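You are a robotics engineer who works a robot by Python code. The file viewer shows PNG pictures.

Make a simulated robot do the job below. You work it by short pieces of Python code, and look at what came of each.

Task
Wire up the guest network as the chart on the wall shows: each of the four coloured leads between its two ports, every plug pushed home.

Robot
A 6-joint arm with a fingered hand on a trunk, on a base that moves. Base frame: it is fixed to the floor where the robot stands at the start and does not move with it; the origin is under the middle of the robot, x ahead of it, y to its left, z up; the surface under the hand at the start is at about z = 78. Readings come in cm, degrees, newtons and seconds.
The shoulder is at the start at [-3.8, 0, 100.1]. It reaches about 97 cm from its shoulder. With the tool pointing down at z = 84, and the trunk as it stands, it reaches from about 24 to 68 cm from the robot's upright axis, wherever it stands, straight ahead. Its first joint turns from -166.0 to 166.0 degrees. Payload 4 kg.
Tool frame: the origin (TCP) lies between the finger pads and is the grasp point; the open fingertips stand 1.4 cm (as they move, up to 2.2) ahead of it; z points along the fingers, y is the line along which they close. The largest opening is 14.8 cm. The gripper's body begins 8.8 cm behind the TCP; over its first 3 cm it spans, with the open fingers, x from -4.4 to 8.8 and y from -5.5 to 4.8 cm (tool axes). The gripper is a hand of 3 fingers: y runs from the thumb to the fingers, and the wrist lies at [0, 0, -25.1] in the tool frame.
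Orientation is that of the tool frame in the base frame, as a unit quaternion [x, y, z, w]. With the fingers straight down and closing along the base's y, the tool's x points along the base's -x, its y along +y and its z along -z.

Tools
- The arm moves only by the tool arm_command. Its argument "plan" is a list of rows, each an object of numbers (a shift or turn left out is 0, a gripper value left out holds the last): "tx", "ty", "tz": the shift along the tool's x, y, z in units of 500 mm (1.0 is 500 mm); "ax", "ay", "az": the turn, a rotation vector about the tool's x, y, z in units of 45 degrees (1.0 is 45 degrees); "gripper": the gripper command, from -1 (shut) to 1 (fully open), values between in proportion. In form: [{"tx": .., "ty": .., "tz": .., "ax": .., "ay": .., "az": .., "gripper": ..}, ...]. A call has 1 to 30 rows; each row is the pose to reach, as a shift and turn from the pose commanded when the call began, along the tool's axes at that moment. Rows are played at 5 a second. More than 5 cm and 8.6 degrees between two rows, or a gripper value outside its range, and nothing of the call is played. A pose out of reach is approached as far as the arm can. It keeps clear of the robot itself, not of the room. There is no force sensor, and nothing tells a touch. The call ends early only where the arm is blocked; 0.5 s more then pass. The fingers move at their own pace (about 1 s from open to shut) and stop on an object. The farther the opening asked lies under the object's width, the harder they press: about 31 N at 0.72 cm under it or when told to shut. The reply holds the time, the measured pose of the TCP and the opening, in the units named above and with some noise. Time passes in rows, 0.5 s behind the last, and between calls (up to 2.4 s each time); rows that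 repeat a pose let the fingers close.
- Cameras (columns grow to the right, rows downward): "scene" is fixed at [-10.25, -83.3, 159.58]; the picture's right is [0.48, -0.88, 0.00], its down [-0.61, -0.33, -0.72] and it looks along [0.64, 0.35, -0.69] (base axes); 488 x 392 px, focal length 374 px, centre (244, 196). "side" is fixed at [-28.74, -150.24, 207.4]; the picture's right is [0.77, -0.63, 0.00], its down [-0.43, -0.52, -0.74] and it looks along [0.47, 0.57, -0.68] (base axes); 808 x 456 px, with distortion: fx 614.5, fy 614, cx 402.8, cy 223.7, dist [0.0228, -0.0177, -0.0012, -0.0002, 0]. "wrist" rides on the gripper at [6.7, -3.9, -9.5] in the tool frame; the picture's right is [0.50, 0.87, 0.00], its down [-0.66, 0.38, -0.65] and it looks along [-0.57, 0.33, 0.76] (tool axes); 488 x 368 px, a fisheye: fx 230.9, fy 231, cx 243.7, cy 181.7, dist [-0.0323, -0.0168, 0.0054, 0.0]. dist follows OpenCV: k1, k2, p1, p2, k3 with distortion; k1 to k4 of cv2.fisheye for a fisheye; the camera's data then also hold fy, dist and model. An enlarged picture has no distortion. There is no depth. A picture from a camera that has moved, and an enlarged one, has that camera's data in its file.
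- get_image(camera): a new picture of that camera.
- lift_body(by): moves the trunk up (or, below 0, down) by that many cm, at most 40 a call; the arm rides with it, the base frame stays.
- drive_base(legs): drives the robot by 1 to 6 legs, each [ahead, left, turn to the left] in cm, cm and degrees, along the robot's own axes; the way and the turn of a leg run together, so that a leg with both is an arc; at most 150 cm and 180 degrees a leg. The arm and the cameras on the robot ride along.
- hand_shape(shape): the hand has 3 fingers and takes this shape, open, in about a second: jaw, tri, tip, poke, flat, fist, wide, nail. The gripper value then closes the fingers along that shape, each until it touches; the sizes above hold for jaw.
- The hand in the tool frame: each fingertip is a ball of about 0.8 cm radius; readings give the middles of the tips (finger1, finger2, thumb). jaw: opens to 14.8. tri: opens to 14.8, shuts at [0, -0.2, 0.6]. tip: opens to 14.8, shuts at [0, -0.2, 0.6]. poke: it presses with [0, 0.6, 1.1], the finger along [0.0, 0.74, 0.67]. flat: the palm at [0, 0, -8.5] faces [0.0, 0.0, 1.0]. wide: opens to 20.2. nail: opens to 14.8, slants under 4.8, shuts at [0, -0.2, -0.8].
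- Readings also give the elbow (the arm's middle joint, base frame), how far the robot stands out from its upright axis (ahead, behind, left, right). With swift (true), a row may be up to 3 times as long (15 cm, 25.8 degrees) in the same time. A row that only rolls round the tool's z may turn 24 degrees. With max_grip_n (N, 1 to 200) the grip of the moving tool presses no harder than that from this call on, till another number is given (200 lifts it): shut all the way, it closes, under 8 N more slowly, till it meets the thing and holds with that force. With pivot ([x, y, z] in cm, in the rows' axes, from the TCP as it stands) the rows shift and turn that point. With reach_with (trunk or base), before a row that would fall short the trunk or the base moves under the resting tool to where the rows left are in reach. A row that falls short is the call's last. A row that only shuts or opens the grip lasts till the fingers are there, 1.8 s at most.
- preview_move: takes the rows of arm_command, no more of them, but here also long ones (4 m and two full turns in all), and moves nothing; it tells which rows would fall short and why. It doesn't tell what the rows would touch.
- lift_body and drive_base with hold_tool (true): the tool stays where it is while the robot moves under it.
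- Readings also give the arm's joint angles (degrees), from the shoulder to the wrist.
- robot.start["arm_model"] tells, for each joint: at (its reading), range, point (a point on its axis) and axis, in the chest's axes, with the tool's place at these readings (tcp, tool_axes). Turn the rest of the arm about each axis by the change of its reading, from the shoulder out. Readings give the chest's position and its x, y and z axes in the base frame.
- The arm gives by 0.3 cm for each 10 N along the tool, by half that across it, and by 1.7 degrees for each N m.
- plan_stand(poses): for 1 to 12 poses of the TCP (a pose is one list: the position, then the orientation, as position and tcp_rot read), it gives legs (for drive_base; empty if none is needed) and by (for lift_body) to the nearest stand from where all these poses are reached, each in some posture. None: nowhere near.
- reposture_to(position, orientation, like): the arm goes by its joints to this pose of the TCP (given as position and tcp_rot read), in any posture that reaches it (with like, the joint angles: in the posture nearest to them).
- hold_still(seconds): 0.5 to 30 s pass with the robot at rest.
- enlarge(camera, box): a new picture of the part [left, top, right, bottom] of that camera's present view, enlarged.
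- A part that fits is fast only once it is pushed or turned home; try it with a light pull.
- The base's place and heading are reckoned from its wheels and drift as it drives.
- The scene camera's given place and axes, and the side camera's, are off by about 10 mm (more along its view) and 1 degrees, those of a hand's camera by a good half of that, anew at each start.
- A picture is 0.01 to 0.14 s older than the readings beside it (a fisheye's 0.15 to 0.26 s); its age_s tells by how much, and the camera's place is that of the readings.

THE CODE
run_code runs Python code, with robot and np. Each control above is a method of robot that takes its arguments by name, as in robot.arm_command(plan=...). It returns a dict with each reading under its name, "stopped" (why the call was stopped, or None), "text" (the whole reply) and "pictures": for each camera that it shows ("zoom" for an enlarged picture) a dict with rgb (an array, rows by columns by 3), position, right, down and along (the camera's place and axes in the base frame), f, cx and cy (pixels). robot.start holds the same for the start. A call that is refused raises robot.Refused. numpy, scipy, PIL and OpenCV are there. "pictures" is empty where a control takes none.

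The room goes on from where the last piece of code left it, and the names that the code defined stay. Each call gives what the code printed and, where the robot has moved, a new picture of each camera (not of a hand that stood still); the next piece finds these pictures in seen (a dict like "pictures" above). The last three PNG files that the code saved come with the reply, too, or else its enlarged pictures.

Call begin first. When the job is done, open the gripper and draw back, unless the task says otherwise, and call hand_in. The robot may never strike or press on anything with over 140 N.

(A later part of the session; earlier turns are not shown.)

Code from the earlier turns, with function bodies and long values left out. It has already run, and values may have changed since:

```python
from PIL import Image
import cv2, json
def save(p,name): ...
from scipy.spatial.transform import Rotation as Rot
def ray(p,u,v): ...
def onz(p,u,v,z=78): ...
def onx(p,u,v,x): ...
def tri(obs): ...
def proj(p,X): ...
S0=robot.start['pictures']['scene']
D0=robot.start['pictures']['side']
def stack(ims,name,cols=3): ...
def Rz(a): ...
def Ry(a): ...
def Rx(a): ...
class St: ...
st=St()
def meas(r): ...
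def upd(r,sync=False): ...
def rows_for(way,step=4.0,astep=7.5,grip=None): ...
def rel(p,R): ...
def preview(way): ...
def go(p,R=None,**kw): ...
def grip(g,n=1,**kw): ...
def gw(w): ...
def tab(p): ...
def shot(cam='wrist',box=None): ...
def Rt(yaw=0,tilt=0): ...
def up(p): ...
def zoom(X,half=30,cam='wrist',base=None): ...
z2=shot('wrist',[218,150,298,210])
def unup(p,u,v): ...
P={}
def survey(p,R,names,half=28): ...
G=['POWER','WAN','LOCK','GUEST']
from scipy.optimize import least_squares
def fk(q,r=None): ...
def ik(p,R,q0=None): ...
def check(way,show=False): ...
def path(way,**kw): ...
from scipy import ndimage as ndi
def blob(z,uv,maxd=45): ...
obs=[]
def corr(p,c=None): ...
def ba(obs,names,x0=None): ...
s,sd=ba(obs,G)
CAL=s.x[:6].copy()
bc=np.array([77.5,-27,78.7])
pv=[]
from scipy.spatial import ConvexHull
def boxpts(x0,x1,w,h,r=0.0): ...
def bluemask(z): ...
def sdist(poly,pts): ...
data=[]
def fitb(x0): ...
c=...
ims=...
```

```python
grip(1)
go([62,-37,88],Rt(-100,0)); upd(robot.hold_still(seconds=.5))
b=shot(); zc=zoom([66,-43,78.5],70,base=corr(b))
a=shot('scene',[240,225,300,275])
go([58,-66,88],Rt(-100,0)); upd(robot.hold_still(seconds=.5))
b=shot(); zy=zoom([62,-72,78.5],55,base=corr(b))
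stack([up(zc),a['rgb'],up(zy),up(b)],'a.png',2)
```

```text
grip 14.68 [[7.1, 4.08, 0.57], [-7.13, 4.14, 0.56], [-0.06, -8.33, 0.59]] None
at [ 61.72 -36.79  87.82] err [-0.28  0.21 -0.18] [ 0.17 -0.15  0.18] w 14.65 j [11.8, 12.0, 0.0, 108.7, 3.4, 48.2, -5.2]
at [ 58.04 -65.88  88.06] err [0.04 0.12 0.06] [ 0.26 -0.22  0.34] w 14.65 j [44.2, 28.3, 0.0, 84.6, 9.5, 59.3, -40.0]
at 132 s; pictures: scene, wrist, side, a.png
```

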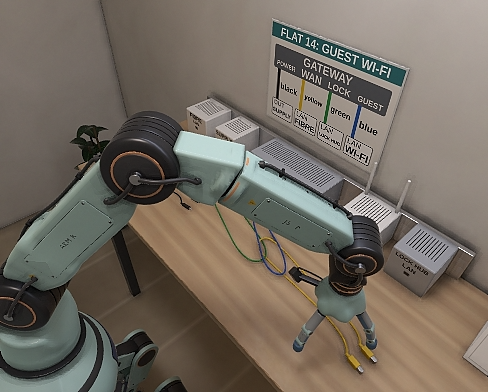

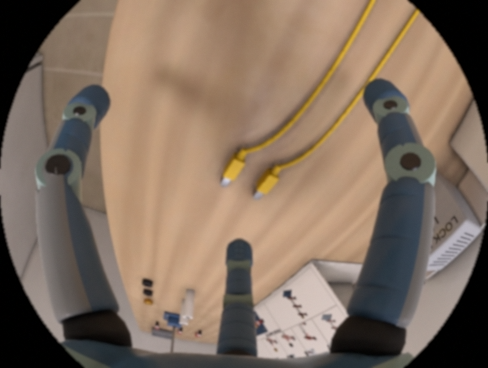

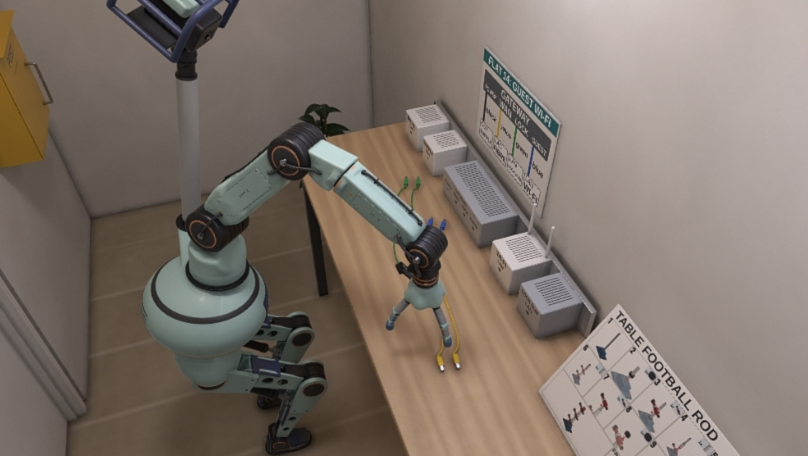

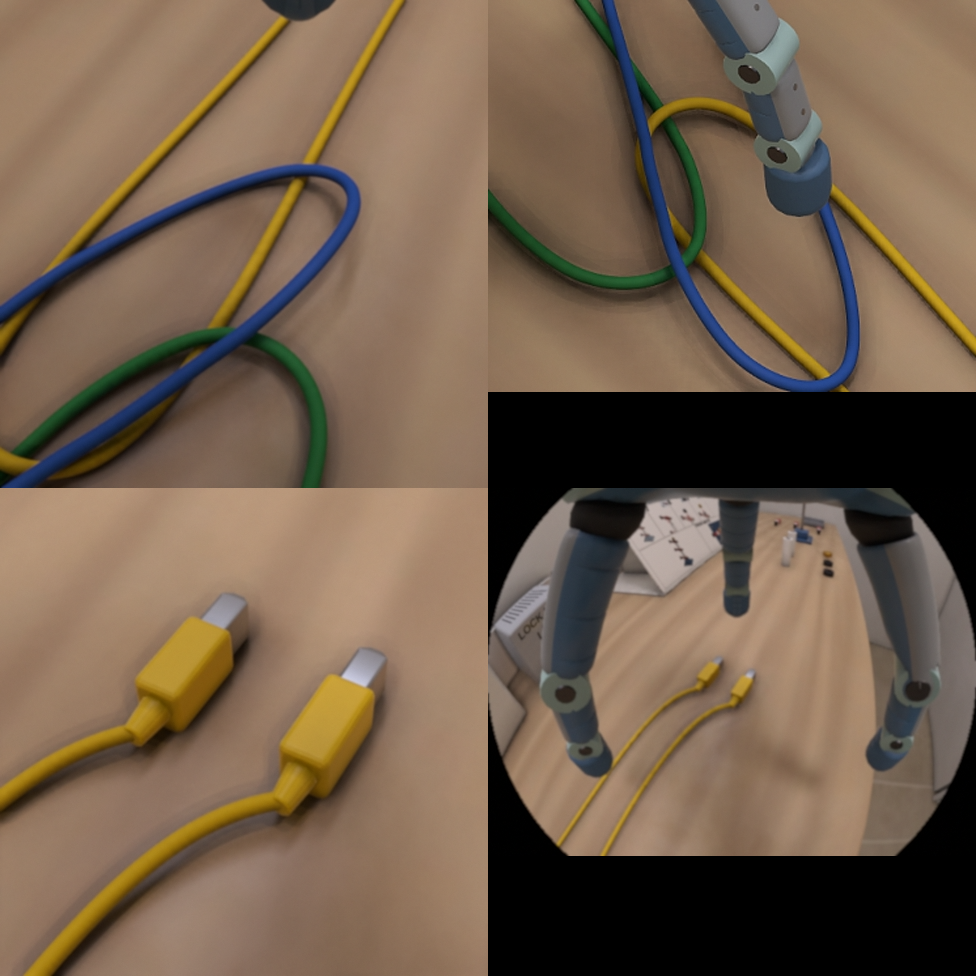

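```python
c=corr(zy)
YA=onz(c,*unup(zy,185,672-488),78.9); YB=onz(c,*unup(zy,328,735-488),78.9); print(YA,YB)
yc=(YA+YB)/2
yv=[]
def lean(az,t): return Rot.from_rotvec(np.radians(t)*np.array([-np.sin(np.radians(az)),np.cos(np.radians(az)),0])).as_matrix()
for yaw,az,t,h in [(-100,0,0,5),(-60,0,0,4),(-20,0,0,5),(15,0,0,4),(-40,110,15,7),(-90,290,15,8),(-140,0,0,4),(-180,0,0,5),(-220,0,0,4),(-260,0,0,5),(-200,180,15,8),(-130,20,15,8)]:
    R=lean(az,t)@Rt(yaw,0)
    go(yc+[0,0,h],R,quiet=True); upd(robot.hold_still(seconds=.5)); b=shot(); z=zoom(yc,55,base=corr(b)); yv.append((b,z))
stack([cv2.resize(up(z),None,fx=.6,fy=.6) for b,z in yv],'a.png',4)
```

```text
[ 63.92 -72.81  78.9 ] [ 60.   -72.12  78.9 ]
at 160 s; pictures: scene, wrist, side, a.png
```

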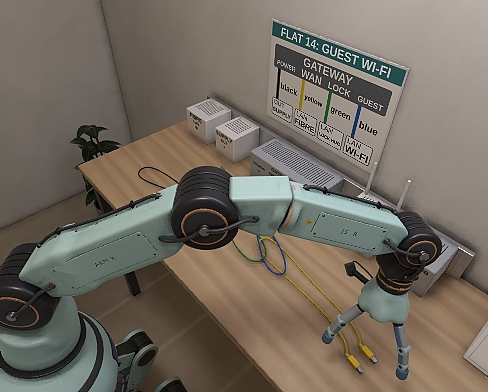

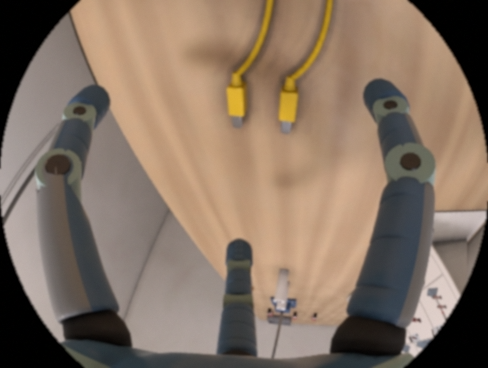

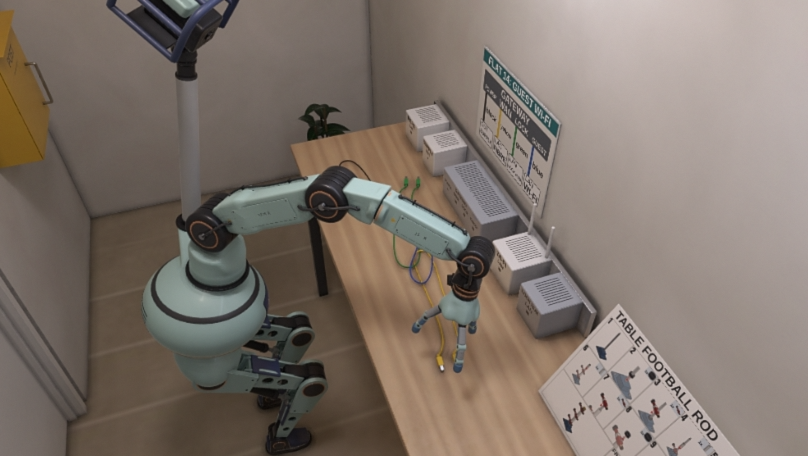

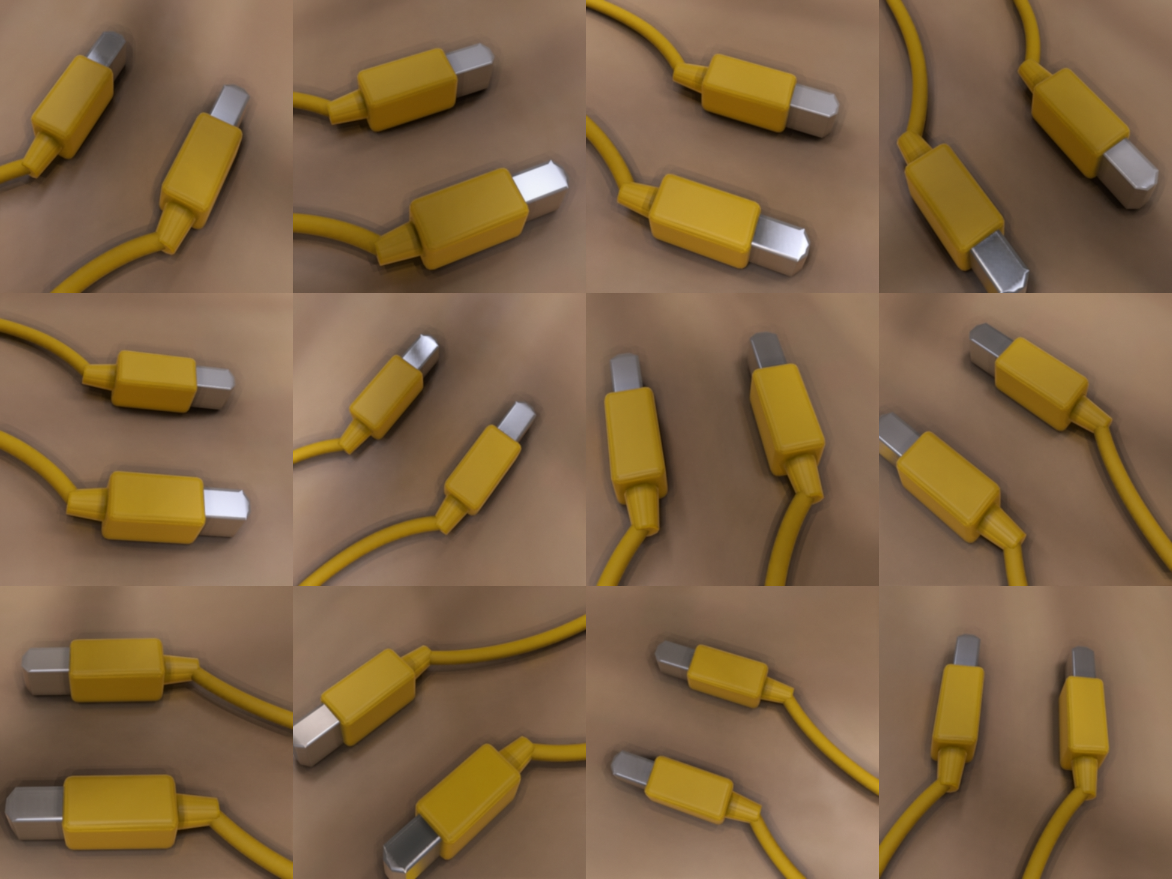

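```python
go([58,-50,92],Rt(-90,0))
def cmask(z,col):
    a=ndi.gaussian_filter(z['rgb'].astype(float),(0.7,0.7,0)); s_=a.sum(2)+10
    if col=='blue': return (a[...,2]-a[...,0])/s_>0.06
    if col=='yellow': return (a[...,1]-a[...,2])/s_>0.2
    if col=='green': return (a[...,1]-a[...,0])/s_>0.06
    if col=='black': return a.mean(2)<0.5*np.median(a.mean(2))
def edges(z,col):
    m=cmask(z,col).astype(np.uint8); cs,_=cv2.findContours(m,cv2.RETR_EXTERNAL,cv2.CHAIN_APPROX_NONE)
    cs=[c[:,0] for c in cs if len(c)>60]
    pts=np.vstack(cs).astype(float); H,W=m.shape
    return pts[(pts.min(1)>2)&(pts[:,0]<W-3)&(pts[:,1]<H-3)]
def pproj(p,X):
    X=X-p['position']; zc=X@p['along']
    return np.stack([X@p['right']/zc*p['f']+p['cx'],X@p['down']/zc*p['f']+p['cy']],1)
ED=[edges(z,'yellow')[::3] for b,z in yv]
nv=len(yv)
def model(x,j):
    L,W,H,r=x[14:18]; c=x[6+4*j:10+4*j]
    return boxpts(-L/2,L/2,W,H,r)@Rz(c[3]).T+c[:3]
def resY(x,sel=None):
    out=[]
    Ms=[model(x,0),model(x,1)]
    for k,(b,z) in enumerate(yv):
        c=corr(z,x[:6]); c['position']=c['position']+x[18+3*k:21+3*k]
        for j in(0,1):
            pts=ED[k] if sel is None else ED[k][sel[2*k+j]]
            out.append(sdist(pproj(c,Ms[j]),pts)+0.5)
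    return out
x=np.r_[CAL,YA,-97,YB,-97,2.5,1.2,1.55,0.15,np.zeros(3*nv)]
for thr in(25,12,6,3,2.5):
    sel=[np.abs(d)<thr for d in resY(x)]
    sY=least_squares(lambda x:np.r_[np.concatenate(resY(x,sel))*0.3,x[18:]/0.08,x[:3]/0.6,x[3:6]/0.6,(x[17]-.15)/.05],x,loss='soft_l1',max_nfev=12); x=sY.x
    print(x[:18])
print(x[18:].reshape(-1,3))
print(np.sqrt(np.diag(np.linalg.inv(sY.jac.T@sY.jac)))[:18])
ims=[]
for k,(b,z) in enumerate(yv):
    im=z['rgb'].copy(); c=corr(z,x[:6]); c['position']=c['position']+x[18+3*k:21+3*k]
    for j in(0,1):
        uv=pproj(c,model(x,j)); cv2.polylines(im,[uv[ConvexHull(uv).vertices].round().astype(np.int32)],True,(255,0,0),1)
    ims.append(im)
stack(ims[:6],'a.png',3); xY=x.copy()
```

```text
at [ 57.64 -49.85  91.56] err [-0.36  0.15 -0.44] [ 0.   -0.    0.04] w 14.65 j [30.1, 10.8, 0.0, 105.1, 6.9, 54.4, -34.8]
[  0.33   0.24   0.7   -0.42   0.6    0.39  63.96 -72.89  78.96 -98.4   60.08 -72.27  78.95 -98.68   2.71   1.2    1.55   0.16]
[  0.31   0.32   0.82  -0.22   0.47   0.6   63.92 -72.93  79.03 -99.23  60.09 -72.3   79.01 -99.38   2.68   1.21   1.49   0.14]
[  0.35   0.37   0.78  -0.05   0.27   0.67  63.92 -72.93  79.02 -99.5   60.08 -72.28  79.02 -99.44   2.69   1.22   1.47   0.13]
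[  0.36   0.42   0.73   0.11   0.24   0.65  63.93 -72.92  79.01 -99.59  60.07 -72.27  79.02 -99.43   2.71   1.23   1.47   0.13]
[  0.36   0.41   0.72   0.09   0.26   0.6   63.93 -72.91  79.   -99.59  60.07 -72.26  79.02 -99.41   2.71   1.23   1.48   0.13]
[[-0.02  0.02 -0.07]
 [ 0.1  -0.01  0.08]
 [ 0.11  0.01  0.04]
 [-0.08 -0.11 -0.21]
 [ 0.2   0.06  0.01]
 [ 0.02 -0.01 -0.01]
 [-0.04  0.11  0.03]
 [-0.01  0.1  -0.02]
 [ 0.01 -0.16 -0.  ]
 [-0.04 -0.28  0.04]
 [-0.02  0.19  0.07]
 [-0.08 -0.06 -0.09]]
[0.09 0.14 0.27 0.19 0.4  0.5  0.05 0.05 0.24 0.64 0.05 0.05 0.24 0.64 0.06 0.03 0.04 0.02]
at 161 s; pictures: scene, wrist, side, a.png
```

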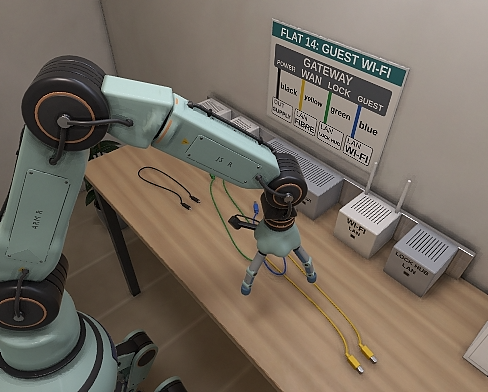

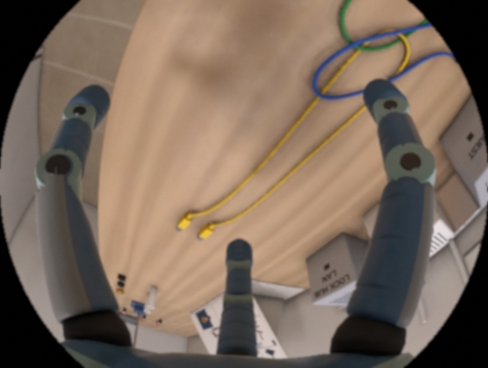

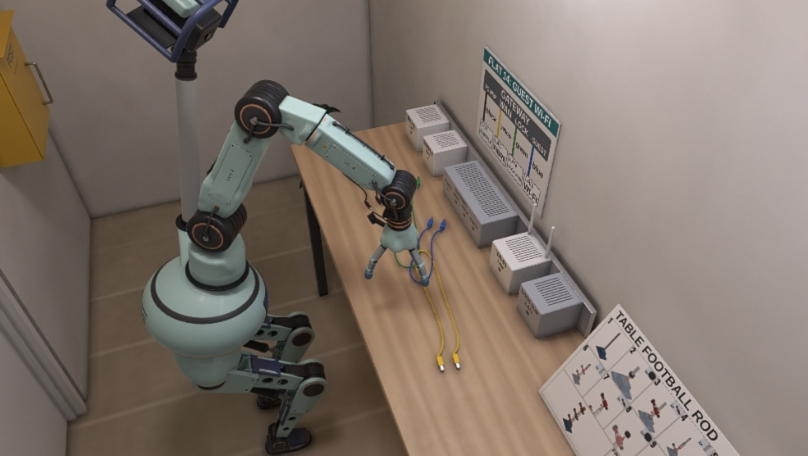

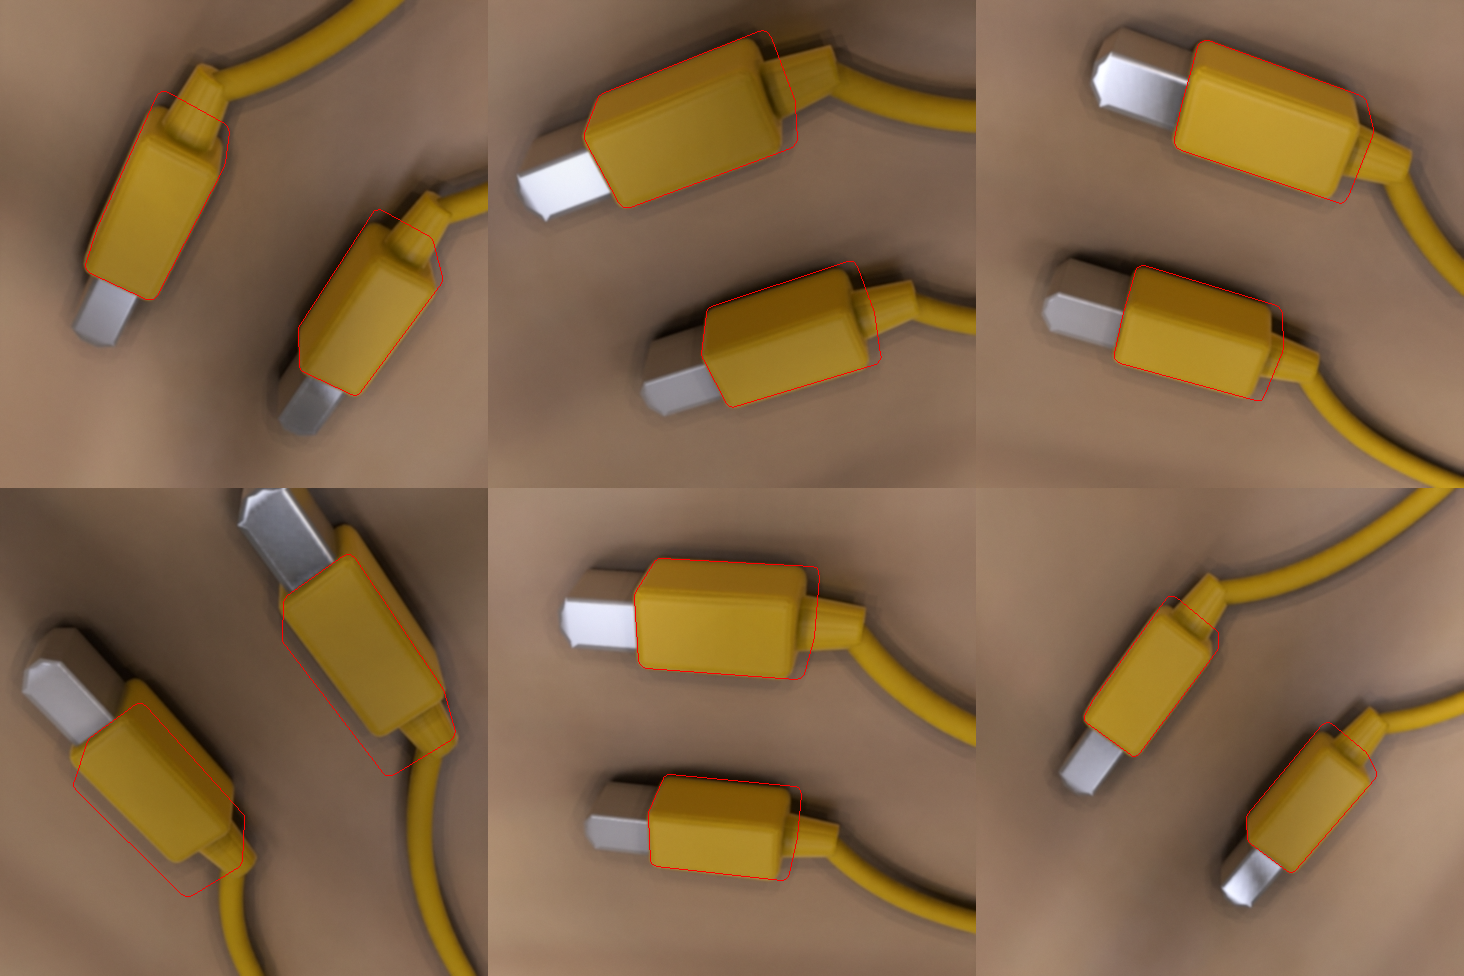

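```python
def cyl(x0,r0,x1,r1,n=16):
    a=np.linspace(0,2*np.pi,n,endpoint=False)
    return np.vstack([np.stack([np.full(n,x),r*np.cos(a),r*np.sin(a)],1) for x,r in((x0,r0),(x1,r1))])
def parts(d):
    L,W,H,r,lb,r1,r2=d   # plug frame: x to the nose, y wide, z narrow, origin at body front
    nose=np.vstack([boxpts(0,1.15,1.17,0.8),boxpts(1.1,1.35,0.85,0.48)])
    return boxpts(-L,0,W,H,r),cyl(-L,r1,-L-lb,r2),nose
def pd(c,pts,Ms):
    db=sdist(pproj(c,Ms[0]),pts); dt=sdist(pproj(c,Ms[1]),pts)
    return np.minimum(db,dt)+0.5
def selp(c,pts,Ms,thr):
    d=pd(c,pts,Ms); dn=sdist(pproj(c,Ms[2]),pts)
    e=pproj(c,Ms[1][16:]); de=np.linalg.norm(pts-e.mean(0),axis=1)>np.ptp(e,axis=0).max()*0.9
    return (np.abs(d)<thr)&((dn>3)|(np.abs(d)<min(thr,6)))&de
def MsY(x,j):
    c=x[6+4*j:10+4*j]; R=Rz(c[3])@Rx(90)
    return [m@R.T+c[:3] for m in parts(x[14:21])]
def camY(x,k):
    c=corr(yv[k][1],x[:6]); c['position']=c['position']+x[21+3*k:24+3*k]; return c
def resY(x,sel):
    M=[MsY(x,0),MsY(x,1)]
    return np.concatenate([pd(camY(x,k),ED[k][sel[k][j]],M[j]) for k in range(nv) for j in(0,1)])
d0=np.array([np.cos(np.radians(-99.5)),np.sin(np.radians(-99.5)),0])*1.35
x=np.r_[xY[:6],xY[6:9]+d0,-99.5,xY[10:13]+d0,-99.5,2.5,1.5,1.2,0.14,1.0,0.42,0.28,np.zeros(3*nv)]
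for thr in(35,25,14,8,4,3):
    M=[MsY(x,0),MsY(x,1)]
    sel=[[selp(camY(x,k),ED[k],M[j],thr) for j in(0,1)] for k in range(nv)]
    sY=least_squares(lambda x:np.r_[resY(x,sel)*0.4,x[21:]/0.1,x[:3]/0.6,x[3:6]/0.6,(x[17]-.15)/.05,(x[18]-1.0)/.02],x,loss='soft_l1',max_nfev=10); x=sY.x
    print(x[:21])
print(x[21:].reshape(-1,3))
print(np.sqrt(np.diag(np.linalg.inv(sY.jac.T@sY.jac)))[:21])
def draw(z,c,Ms,im=None):
    im=z['rgb'].copy() if im is None else im
    for m in Ms:
        uv=pproj(c,m); cv2.polylines(im,[(uv[ConvexHull(uv).vertices]*8).round().astype(np.int32)],True,(255,0,0),1,cv2.LINE_AA,3)
    return im
stack([draw(yv[k][1],camY(x,k),MsY(x,0)+MsY(x,1)) for k in(1,2,3,6,8,9)],'a.png',3); xY2=x.copy()
```

```text
[  0.31   0.44   0.77   0.08   0.27   0.42  63.65 -74.32  79.   -99.59  59.79 -73.69  79.03 -99.57   2.5    1.52   1.24   0.18   1.4    0.2    0.72]
[  0.31   0.46   1.11   0.12   0.18   0.39  63.58 -74.3   79.19 -99.49  59.85 -73.68  79.21 -99.37   2.43   1.48   1.2    0.18   1.63   0.28   1.03]
[  0.31   0.48   0.59   0.18   0.21   0.37  63.67 -74.39  78.89 -99.44  59.75 -73.74  78.92 -99.25   2.53   1.54   1.26   0.17   0.95   0.43   0.17]
[   0.36    0.46    0.62    0.14   -0.03    0.68   63.65  -74.4    78.88 -100.03   59.75  -73.73   78.9   -99.71    2.55    1.55    1.26    0.18    1.
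    0.44    0.28]
[  0.35   0.46   0.64   0.14   0.01   0.62  63.65 -74.39  78.9  -99.95  59.75 -73.73  78.91 -99.64   2.54   1.55   1.26   0.18   1.     0.43   0.29]
[  0.35   0.45   0.65   0.11   0.03   0.57  63.65 -74.39  78.9  -99.89  59.76 -73.73  78.92 -99.57   2.54   1.55   1.26   0.18   1.     0.43   0.29]
[[-0.04 -0.   -0.07]
 [ 0.02 -0.02  0.06]
 [-0.03 -0.04  0.03]
 [-0.01  0.06 -0.02]
 [ 0.09  0.04 -0.02]
 [ 0.01 -0.03  0.03]
 [-0.01  0.05  0.01]
 [ 0.04  0.09 -0.05]
 [ 0.04 -0.06 -0.04]
 [-0.03 -0.    0.05]
 [-0.01  0.01  0.13]
 [-0.04 -0.1  -0.09]]
[0.08 0.14 0.29 0.12 0.33 0.4  0.05 0.06 0.26 0.52 0.06 0.05 0.26 0.52 0.06 0.04 0.03 0.01 0.02 0.01 0.01]
at 161 s; pictures: a.png
```

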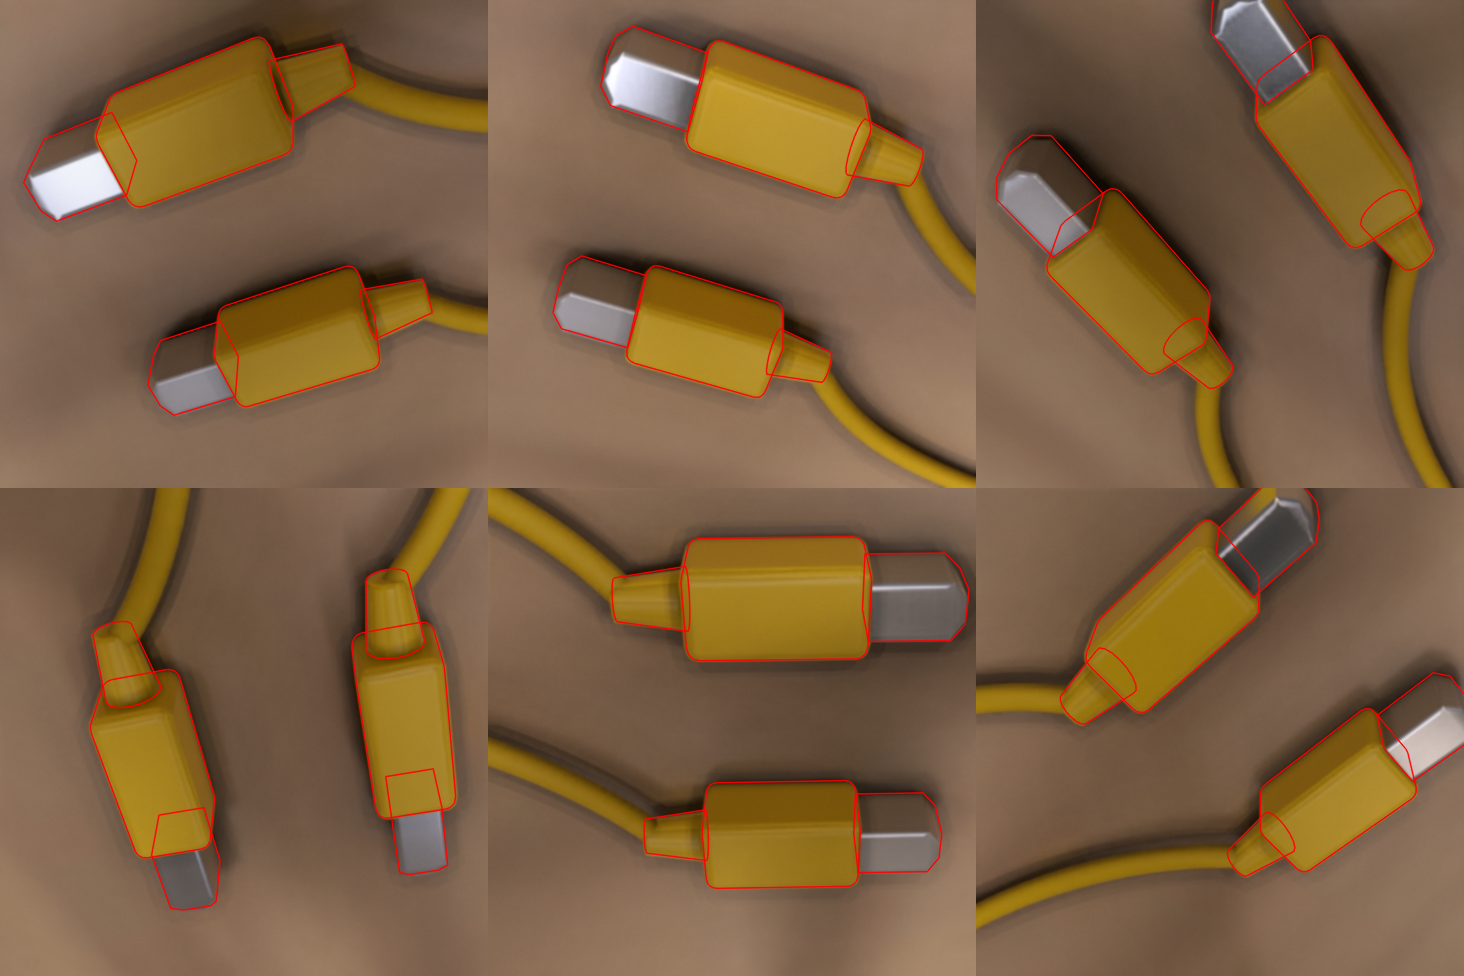

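```python
CAL=xY2[:6].copy(); DIM=xY2[14:21].copy()
def settle(p,R=None,n=3,tol=0.03,**kw):
    """closed loop: bring the measured pose to p,R (free air)"""
    p=np.array(p,float); R=st.cR.copy() if R is None else R
    go(p,R,quiet=True,**kw)
    for i in range(n):
        e=p-st.p; ea=Rot.from_matrix(R@st.R.T)
        if np.linalg.norm(e)<tol and np.degrees(ea.magnitude())<0.3: break
        st.cp,st.cR=st.p.copy(),st.R.copy()
        go(p,R,quiet=True)
    st.cp,st.cR=(p.copy(),R.copy())
    print('settled',st.p,'err',st.p-p,np.degrees(Rot.from_matrix(st.R@R.T).as_rotvec()),'j',st.r['joint angles'])
grip(gw(3.0))
go([54,-30,84],Rt(-90,0)); settle([54,-30,80.3],Rt(-90,0))
for z in np.arange(80.0,78.9,-0.1):
    go([54,-30,z],quiet=True); ft=np.array(st.r['fingertips'])
    print(round(z,2),st.p,ft[:,2],st.r['grip_width'])
    if st.p[2]-z>0.15 or ft[:,2].mean()<0.35: break
z=zoom([54,-30,78.5],25,'side'); stack([z['rgb']],'a.png')
go([54,-30,84])
```

```text
grip 3.02 [[1.76, 1.01, 0.53], [-1.83, 1.11, 0.51], [-0.01, -2.29, 0.48]] None
at [ 53.89 -30.19  83.72] err [-0.11 -0.19 -0.28] [-0.03  0.16  0.04] w 3.11 j [3.5, 5.7, 0.0, 127.7, 0.8, 35.3, -5.2]
settled [ 54.   -29.97  80.29] err [ 0.    0.03 -0.01] [-0.27 -0.37  0.04] j [3.1, 10.1, 0.0, 128.9, 0.6, 29.4, -4.7]
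80.0 [ 53.94 -29.98  79.98] [0.55 0.56 0.64] 3.11
79.9 [ 54.02 -29.92  79.97] [0.55 0.56 0.64] 3.11
79.8 [ 54.02 -29.92  79.92] [0.55 0.56 0.64] 3.11
79.7 [ 54.12 -29.99  79.72] [0.55 0.56 0.64] 3.11
79.6 [ 54.1  -29.93  79.82] [0.55 0.56 0.64] 3.11
at [ 53.92 -29.84  84.31] err [-0.08  0.16  0.31] [-0.43 -0.4   0.04] w 3.11 j [2.9, 4.8, 0.0, 127.7, 0.4, 35.8, -4.4]
at 172 s; pictures: scene, wrist, side, a.png
```

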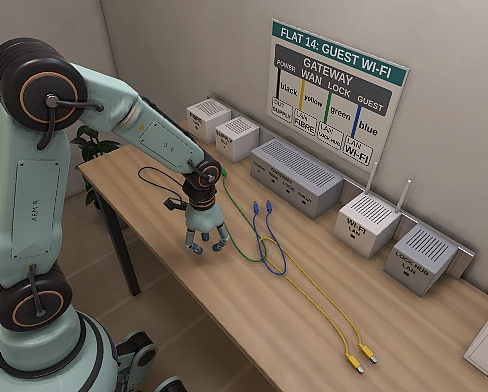

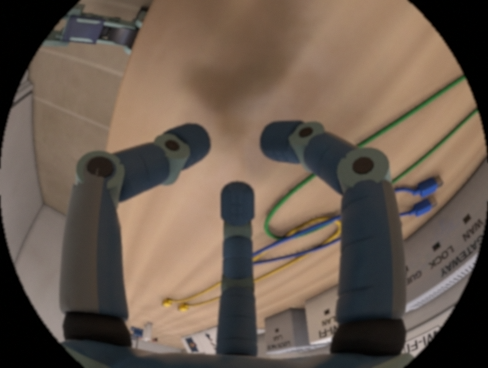

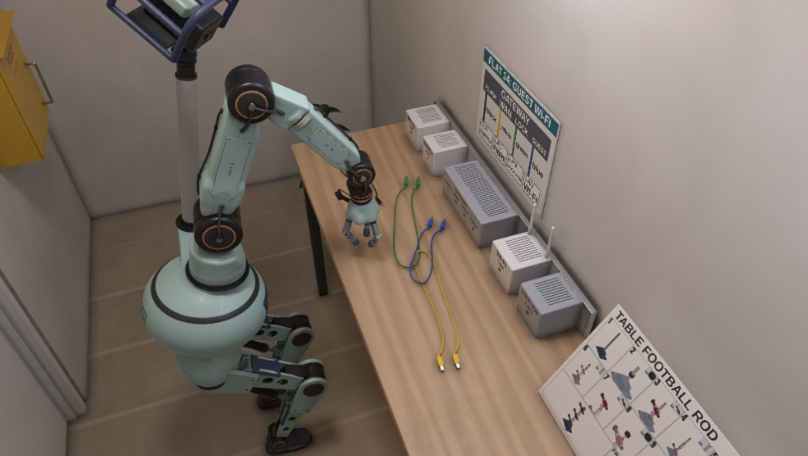

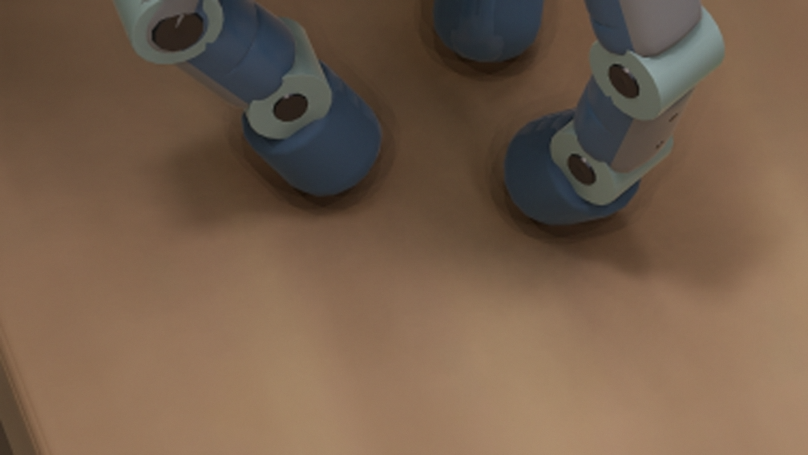

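```python
go([54,-30,80.2],quiet=True)
for z in np.arange(79.8,78.7,-0.1):
    go([54,-30,z],quiet=True); ft=np.array(st.r['fingertips'])
    print(round(z,2),st.p,ft[:,2],st.r['grip_width'],st.r['joint angles'])
    if st.p[2]-z>0.45 or ft[:,2].mean()<0.42: break
go([54,-30,84])
```

```text
79.8 [ 54.   -29.64  79.94] [0.55 0.56 0.64] 3.11 [2.7, 10.8, 0.0, 128.9, 0.4, 28.7, -4.1]
79.7 [ 54.03 -29.75  79.8 ] [0.55 0.56 0.64] 3.11 [2.7, 10.9, 0.0, 128.9, 0.4, 28.5, -4.1]
79.6 [ 53.96 -29.8   79.93] [0.55 0.56 0.64] 3.11 [2.8, 10.8, 0.0, 129.0, 0.4, 28.5, -4.3]
79.5 [ 53.94 -29.78  79.68] [0.55 0.56 0.64] 3.11 [2.8, 11.0, 0.0, 129.1, 0.4, 28.2, -4.3]
79.4 [ 54.05 -29.91  79.57] [0.55 0.56 0.64] 3.11 [2.9, 11.2, 0.0, 129.0, 0.5, 28.1, -4.4]
79.3 [ 54.06 -29.87  79.62] [0.55 0.56 0.64] 3.11 [2.9, 11.4, 0.0, 129.0, 0.5, 28.0, -4.4]
79.2 [ 54.06 -29.87  79.61] [0.55 0.56 0.64] 3.1 [2.9, 11.4, 0.0, 128.9, 0.5, 28.0, -4.4]
79.1 [ 54.05 -29.86  79.6 ] [0.55 0.56 0.64] 3.11 [2.9, 11.4, 0.0, 128.9, 0.5, 28.0, -4.5]
at [ 53.84 -29.9   84.24] err [-0.16  0.1   0.24] [-0.33 -0.47  0.04] w 2.98 j [3.0, 5.0, 0.0, 127.8, 0.4, 35.5, -4.5]
at 176 s; pictures: scene, wrist, side
```

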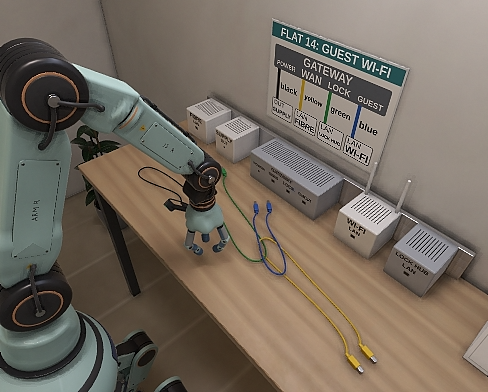

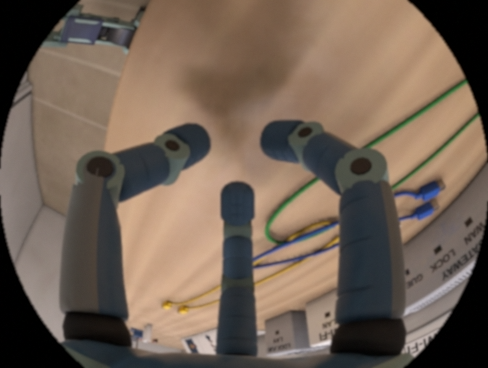

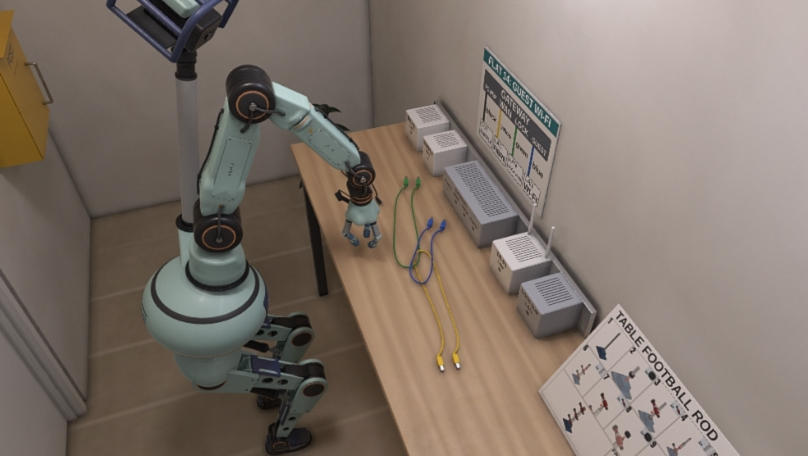

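```python
ZT=78.17; ZC=79.6
grip(1)
S=tab(S0)
for n,uv in [('FIBRE',(198.6,126.4)),('SUPPLY',(225.4,145.2)),('WIFI',(357.3,236.6)),('HUB',(406,273.5))]:
    o,d=ray(S,*uv); X=onz(S,*uv,82.65); print(n,X)
    P[n]=X+np.array([1.5,0,0])
print(onz(S,272.8,178.2,82.65),P['WAN'])
views2=[]
def look(T,N=73,z=91,yaw=-30,tilt=15):
    go([N,T,z],Rt(yaw,tilt),quiet=True); upd(robot.hold_still(seconds=.5)); b=shot(); views2.append(b); return b
ims=[up(look(T)) for T in(-60,8)]
stack(ims,'a.png',2)
for n in P: print(n,[np.round(np.array([487,367])-proj(corr(b),P[n])[0]) for b in views2])
```

```text
grip 14.79 [[7.1, 4.04, 0.6], [-7.13, 4.07, 0.64], [-0.06, -8.18, 0.59]] None
FIBRE [84.63 16.51 82.65]
SUPPLY [84.34  0.85 82.65]
WIFI [ 83.64 -54.46  82.65]
HUB [ 82.62 -69.44  82.65]
[ 83.99 -22.52  82.65] [ 85.75 -22.37  82.57]
POWER [array([ 20., 192.]), array([411., 189.])]
WAN [array([ 35., 192.]), array([435., 189.])]
LOCK [array([ 54., 192.]), array([454., 188.])]
GUEST [array([ 78., 193.]), array([469., 188.])]
FIBRE [array([-20., 189.]), array([180., 190.])]
SUPPLY [array([ -6., 190.]), array([309., 190.])]
WIFI [array([201., 196.]), array([498., 188.])]
HUB [array([330., 201.]), array([512., 189.])]
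at 185 s; pictures: scene, wrist, side, a.png
```

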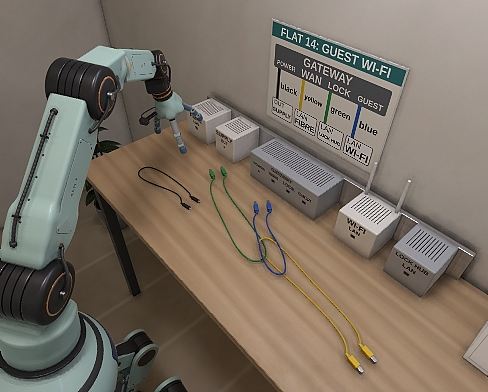

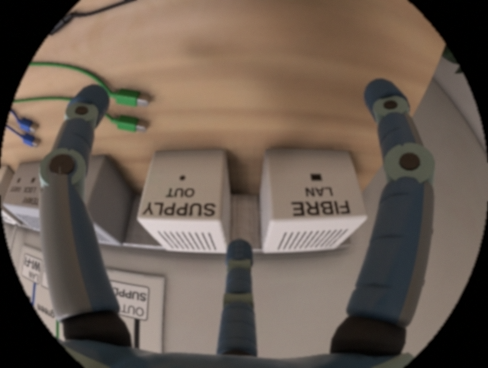

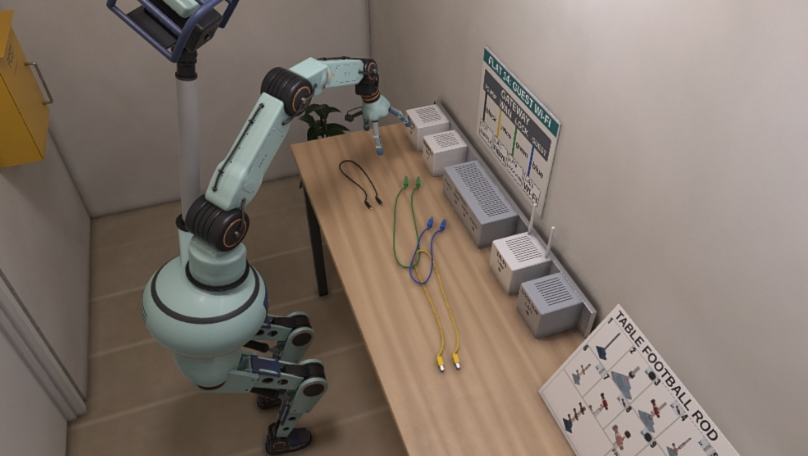

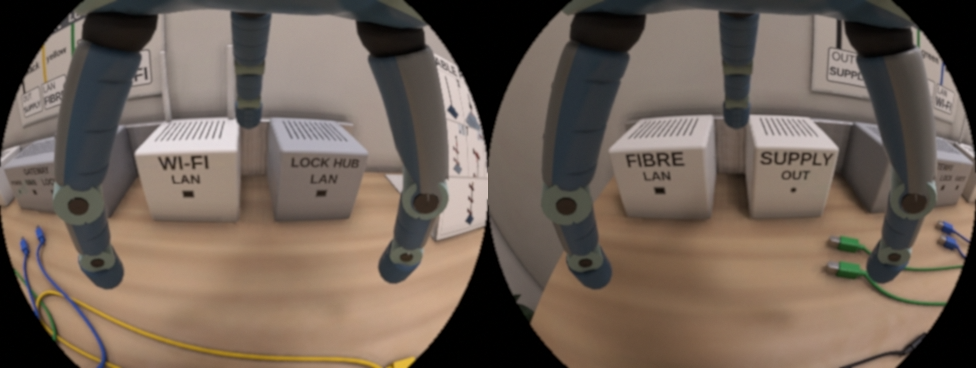

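```python
for n,k,uv in [('WIFI',0,(188,194)),('HUB',0,(320,194)),('FIBRE',1,(659-488,190)),('SUPPLY',1,(793-488,190))]:
    P[n]=onx(corr(views2[k]),*unup(views2[k],*uv),85.7); print(n,P[n])
PO={n:[] for n in P}
def portobs(n,half=24,b=None):
    b=b or shot(); z=zoom(P[n],half,base=corr(b)); c=corr(z); bl=blob(z,proj(c,P[n])[0],60)
    return (c,*bl[1]) if bl else None
for T,yaw,z,ns in [(16,-60,90,['FIBRE','SUPPLY']),(8,-30,88,['FIBRE','SUPPLY']),(0,0,93,['FIBRE','SUPPLY']),(-17,-55,90,G),(-26,-30,88,G),(-35,-5,91,G),(-53,-60,90,['WIFI','HUB']),(-61,-30,88,['WIFI','HUB']),(-67,-5,93,['WIFI','HUB'])]:
    b=look(T,73.5,z,yaw,15)
    for n in ns:
        o=portobs(n,b=b)
        if o: PO[n].append(o)
for z,n,uv,_ in obs: PO[n].append((corr(z),*uv))
for n in P:
    X,e=tri(PO[n]); print(n,X,e); P[n]=X
go([60,-20,100],Rt(-90,0))
```

```text
WIFI [ 85.7  -52.72  82.6 ]
HUB [ 85.7  -68.67  82.47]
FIBRE [85.7  17.49 82.88]
SUPPLY [85.7   1.4  82.76]
POWER [ 85.65 -16.02  82.85] [0.01 0.03 0.11 0.1  0.07 0.08 0.22 0.18 0.25 0.06]
WAN [ 85.62 -22.44  82.86] [0.04 0.04 0.14 0.06 0.11 0.08 0.18 0.18 0.07]
LOCK [ 85.63 -28.82  82.85] [0.04 0.03 0.16 0.04 0.13 0.09 0.15 0.19 0.08]
GUEST [ 85.64 -35.21  82.83] [0.06 0.03 0.17 0.03 0.14 0.11 0.12 0.21 0.11]
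FIBRE [85.8  17.45 82.83] [0.02 0.03 0.01]
SUPPLY [85.83  1.44 82.78] [0.05 0.09 0.05]
WIFI [ 85.37 -52.66  82.96] [0.08 0.12 0.05]
HUB [ 85.36 -68.5   82.94] [0.09 0.12 0.03]
at [ 59.86 -20.11 100.01] err [-0.14 -0.11  0.01] [-0.68 -0.36 -0.38] w 14.8 j [-12.4, 0.2, 0.0, 103.4, -3.5, 65.2, 12.8]
at 205 s; pictures: scene, wrist, side, 331_zoom.png, 335_zoom.png, 336_zoom.png
```

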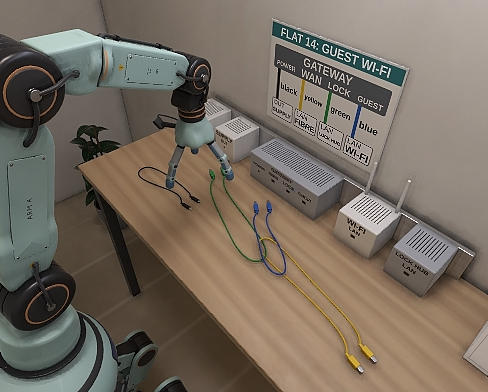

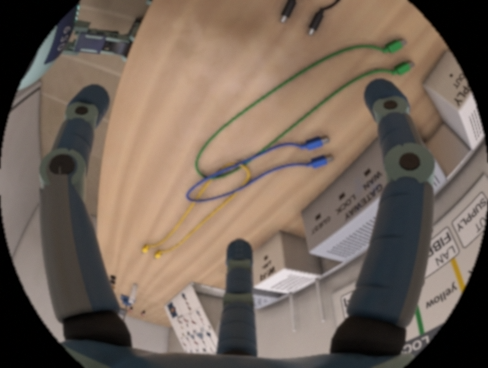

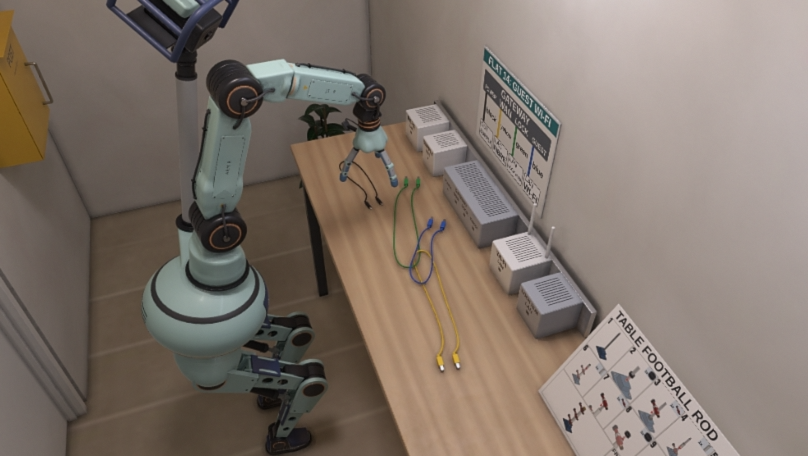

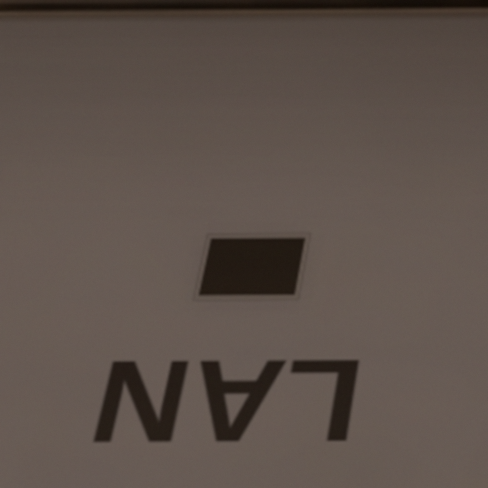

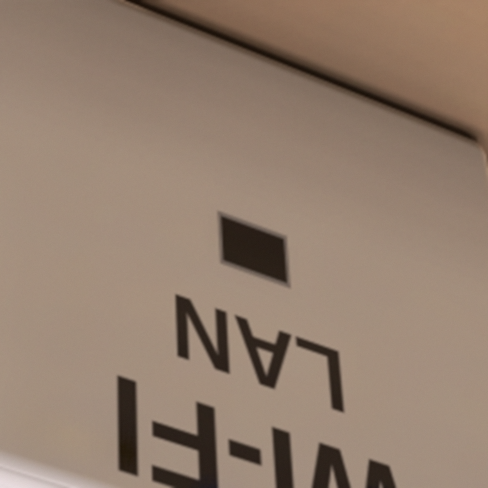

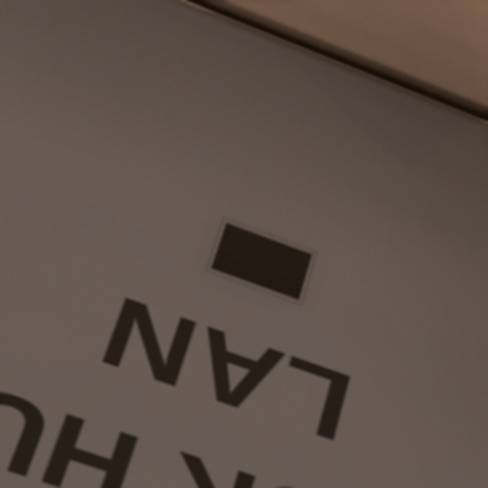

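```python
def plugM(X,R,d=None): return [m@R.T+X for m in parts(DIM if d is None else d)]
def fitplug(cams,col,X,R,mode='table',thrs=(25,14,8,4,3),off=0.07,prior=None):
    """cams: corrected zoom pictures. mode table: x,y,z,heading; free: 6 dof"""
    E=[edges(c,col)[::2] for c in cams]; n=len(cams); X=np.array(X,float)
    def pose(x):
        return X+x[:3],(Rz(x[5])@R if mode=='table' else Rot.from_rotvec(np.radians(x[3:6])).as_matrix()@R)
    def cam(x,k):
        c=dict(cams[k]); c['position']=c['position']+x[6+3*k:9+3*k]; return c
    x=np.zeros(6+3*n); pr=np.array(prior if prior is not None else ([2,2,0.06,1,1,40] if mode=='table' else [1,1,1,20,20,20]),float)
    for thr in thrs:
        M=plugM(*pose(x)); sel=[selp(cam(x,k),E[k],M,thr) for k in range(n)]
        def f(x):
            M=plugM(*pose(x))
            return np.r_[np.concatenate([pd(cam(x,k),E[k][sel[k]],M) for k in range(n)])*0.5,x[:6]/pr,x[6:]/off]
        s=least_squares(f,x,loss='soft_l1',max_nfev=15); x=s.x
    Xo,Ro=pose(x); M=plugM(Xo,Ro)
    sd=np.sqrt(np.diag(np.linalg.inv(s.jac.T@s.jac)))[:6]
    return Xo,Ro,[draw(cams[k],cam(x,k),M) for k in range(n)],sd
def hd(a): return np.array([np.cos(np.radians(a)),np.sin(np.radians(a)),0])
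def hpr(R): return Rot.from_matrix(R).as_euler('ZYX',degrees=True)
PL={}
for n,X in [('bA',[80.2,-26.0,78.92]),('bB',[77.2,-23.7,78.92])]:
    Xo,Ro,ims,sd=fitplug([corr(z) for b,z in pv],'blue',X,Rz(53)@Rx(90),thrs=(35,25,14,8,4,3)); PL[n]=(Xo,Ro); print(n,Xo,hpr(Ro),sd)
    stack(ims,n+'.png')
FC={}
go([50,-26,108],Rt(-90,0))
for cam,base in(('scene',tab(S0)),('side',tab(D0))):
    FC[cam]=np.zeros(6)
r=robot.enlarge(camera='side',box=[400,110,560,330]); zs=tab(r['pictures']['zoom']); Image.fromarray(zs['rgb']).save('s.png')
```

```text
bA [ 80.31 -26.14  78.88] [54.21  0.   90.  ] [0.06 0.05 0.05 1.   1.   0.15]
bB [ 77.03 -23.81  78.97] [54.05  0.   90.  ] [0.06 0.06 0.04 1.   1.   0.12]
at [ 49.69 -25.9  108.27] err [-0.31  0.1   0.27] [-0.4  -0.56 -0.12] w 14.8 j [-4.7, -19.1, 0.0, 111.3, -1.4, 76.1, 3.9]
at 207 s; pictures: scene, wrist, side, bA.png, bB.png, s.png
```

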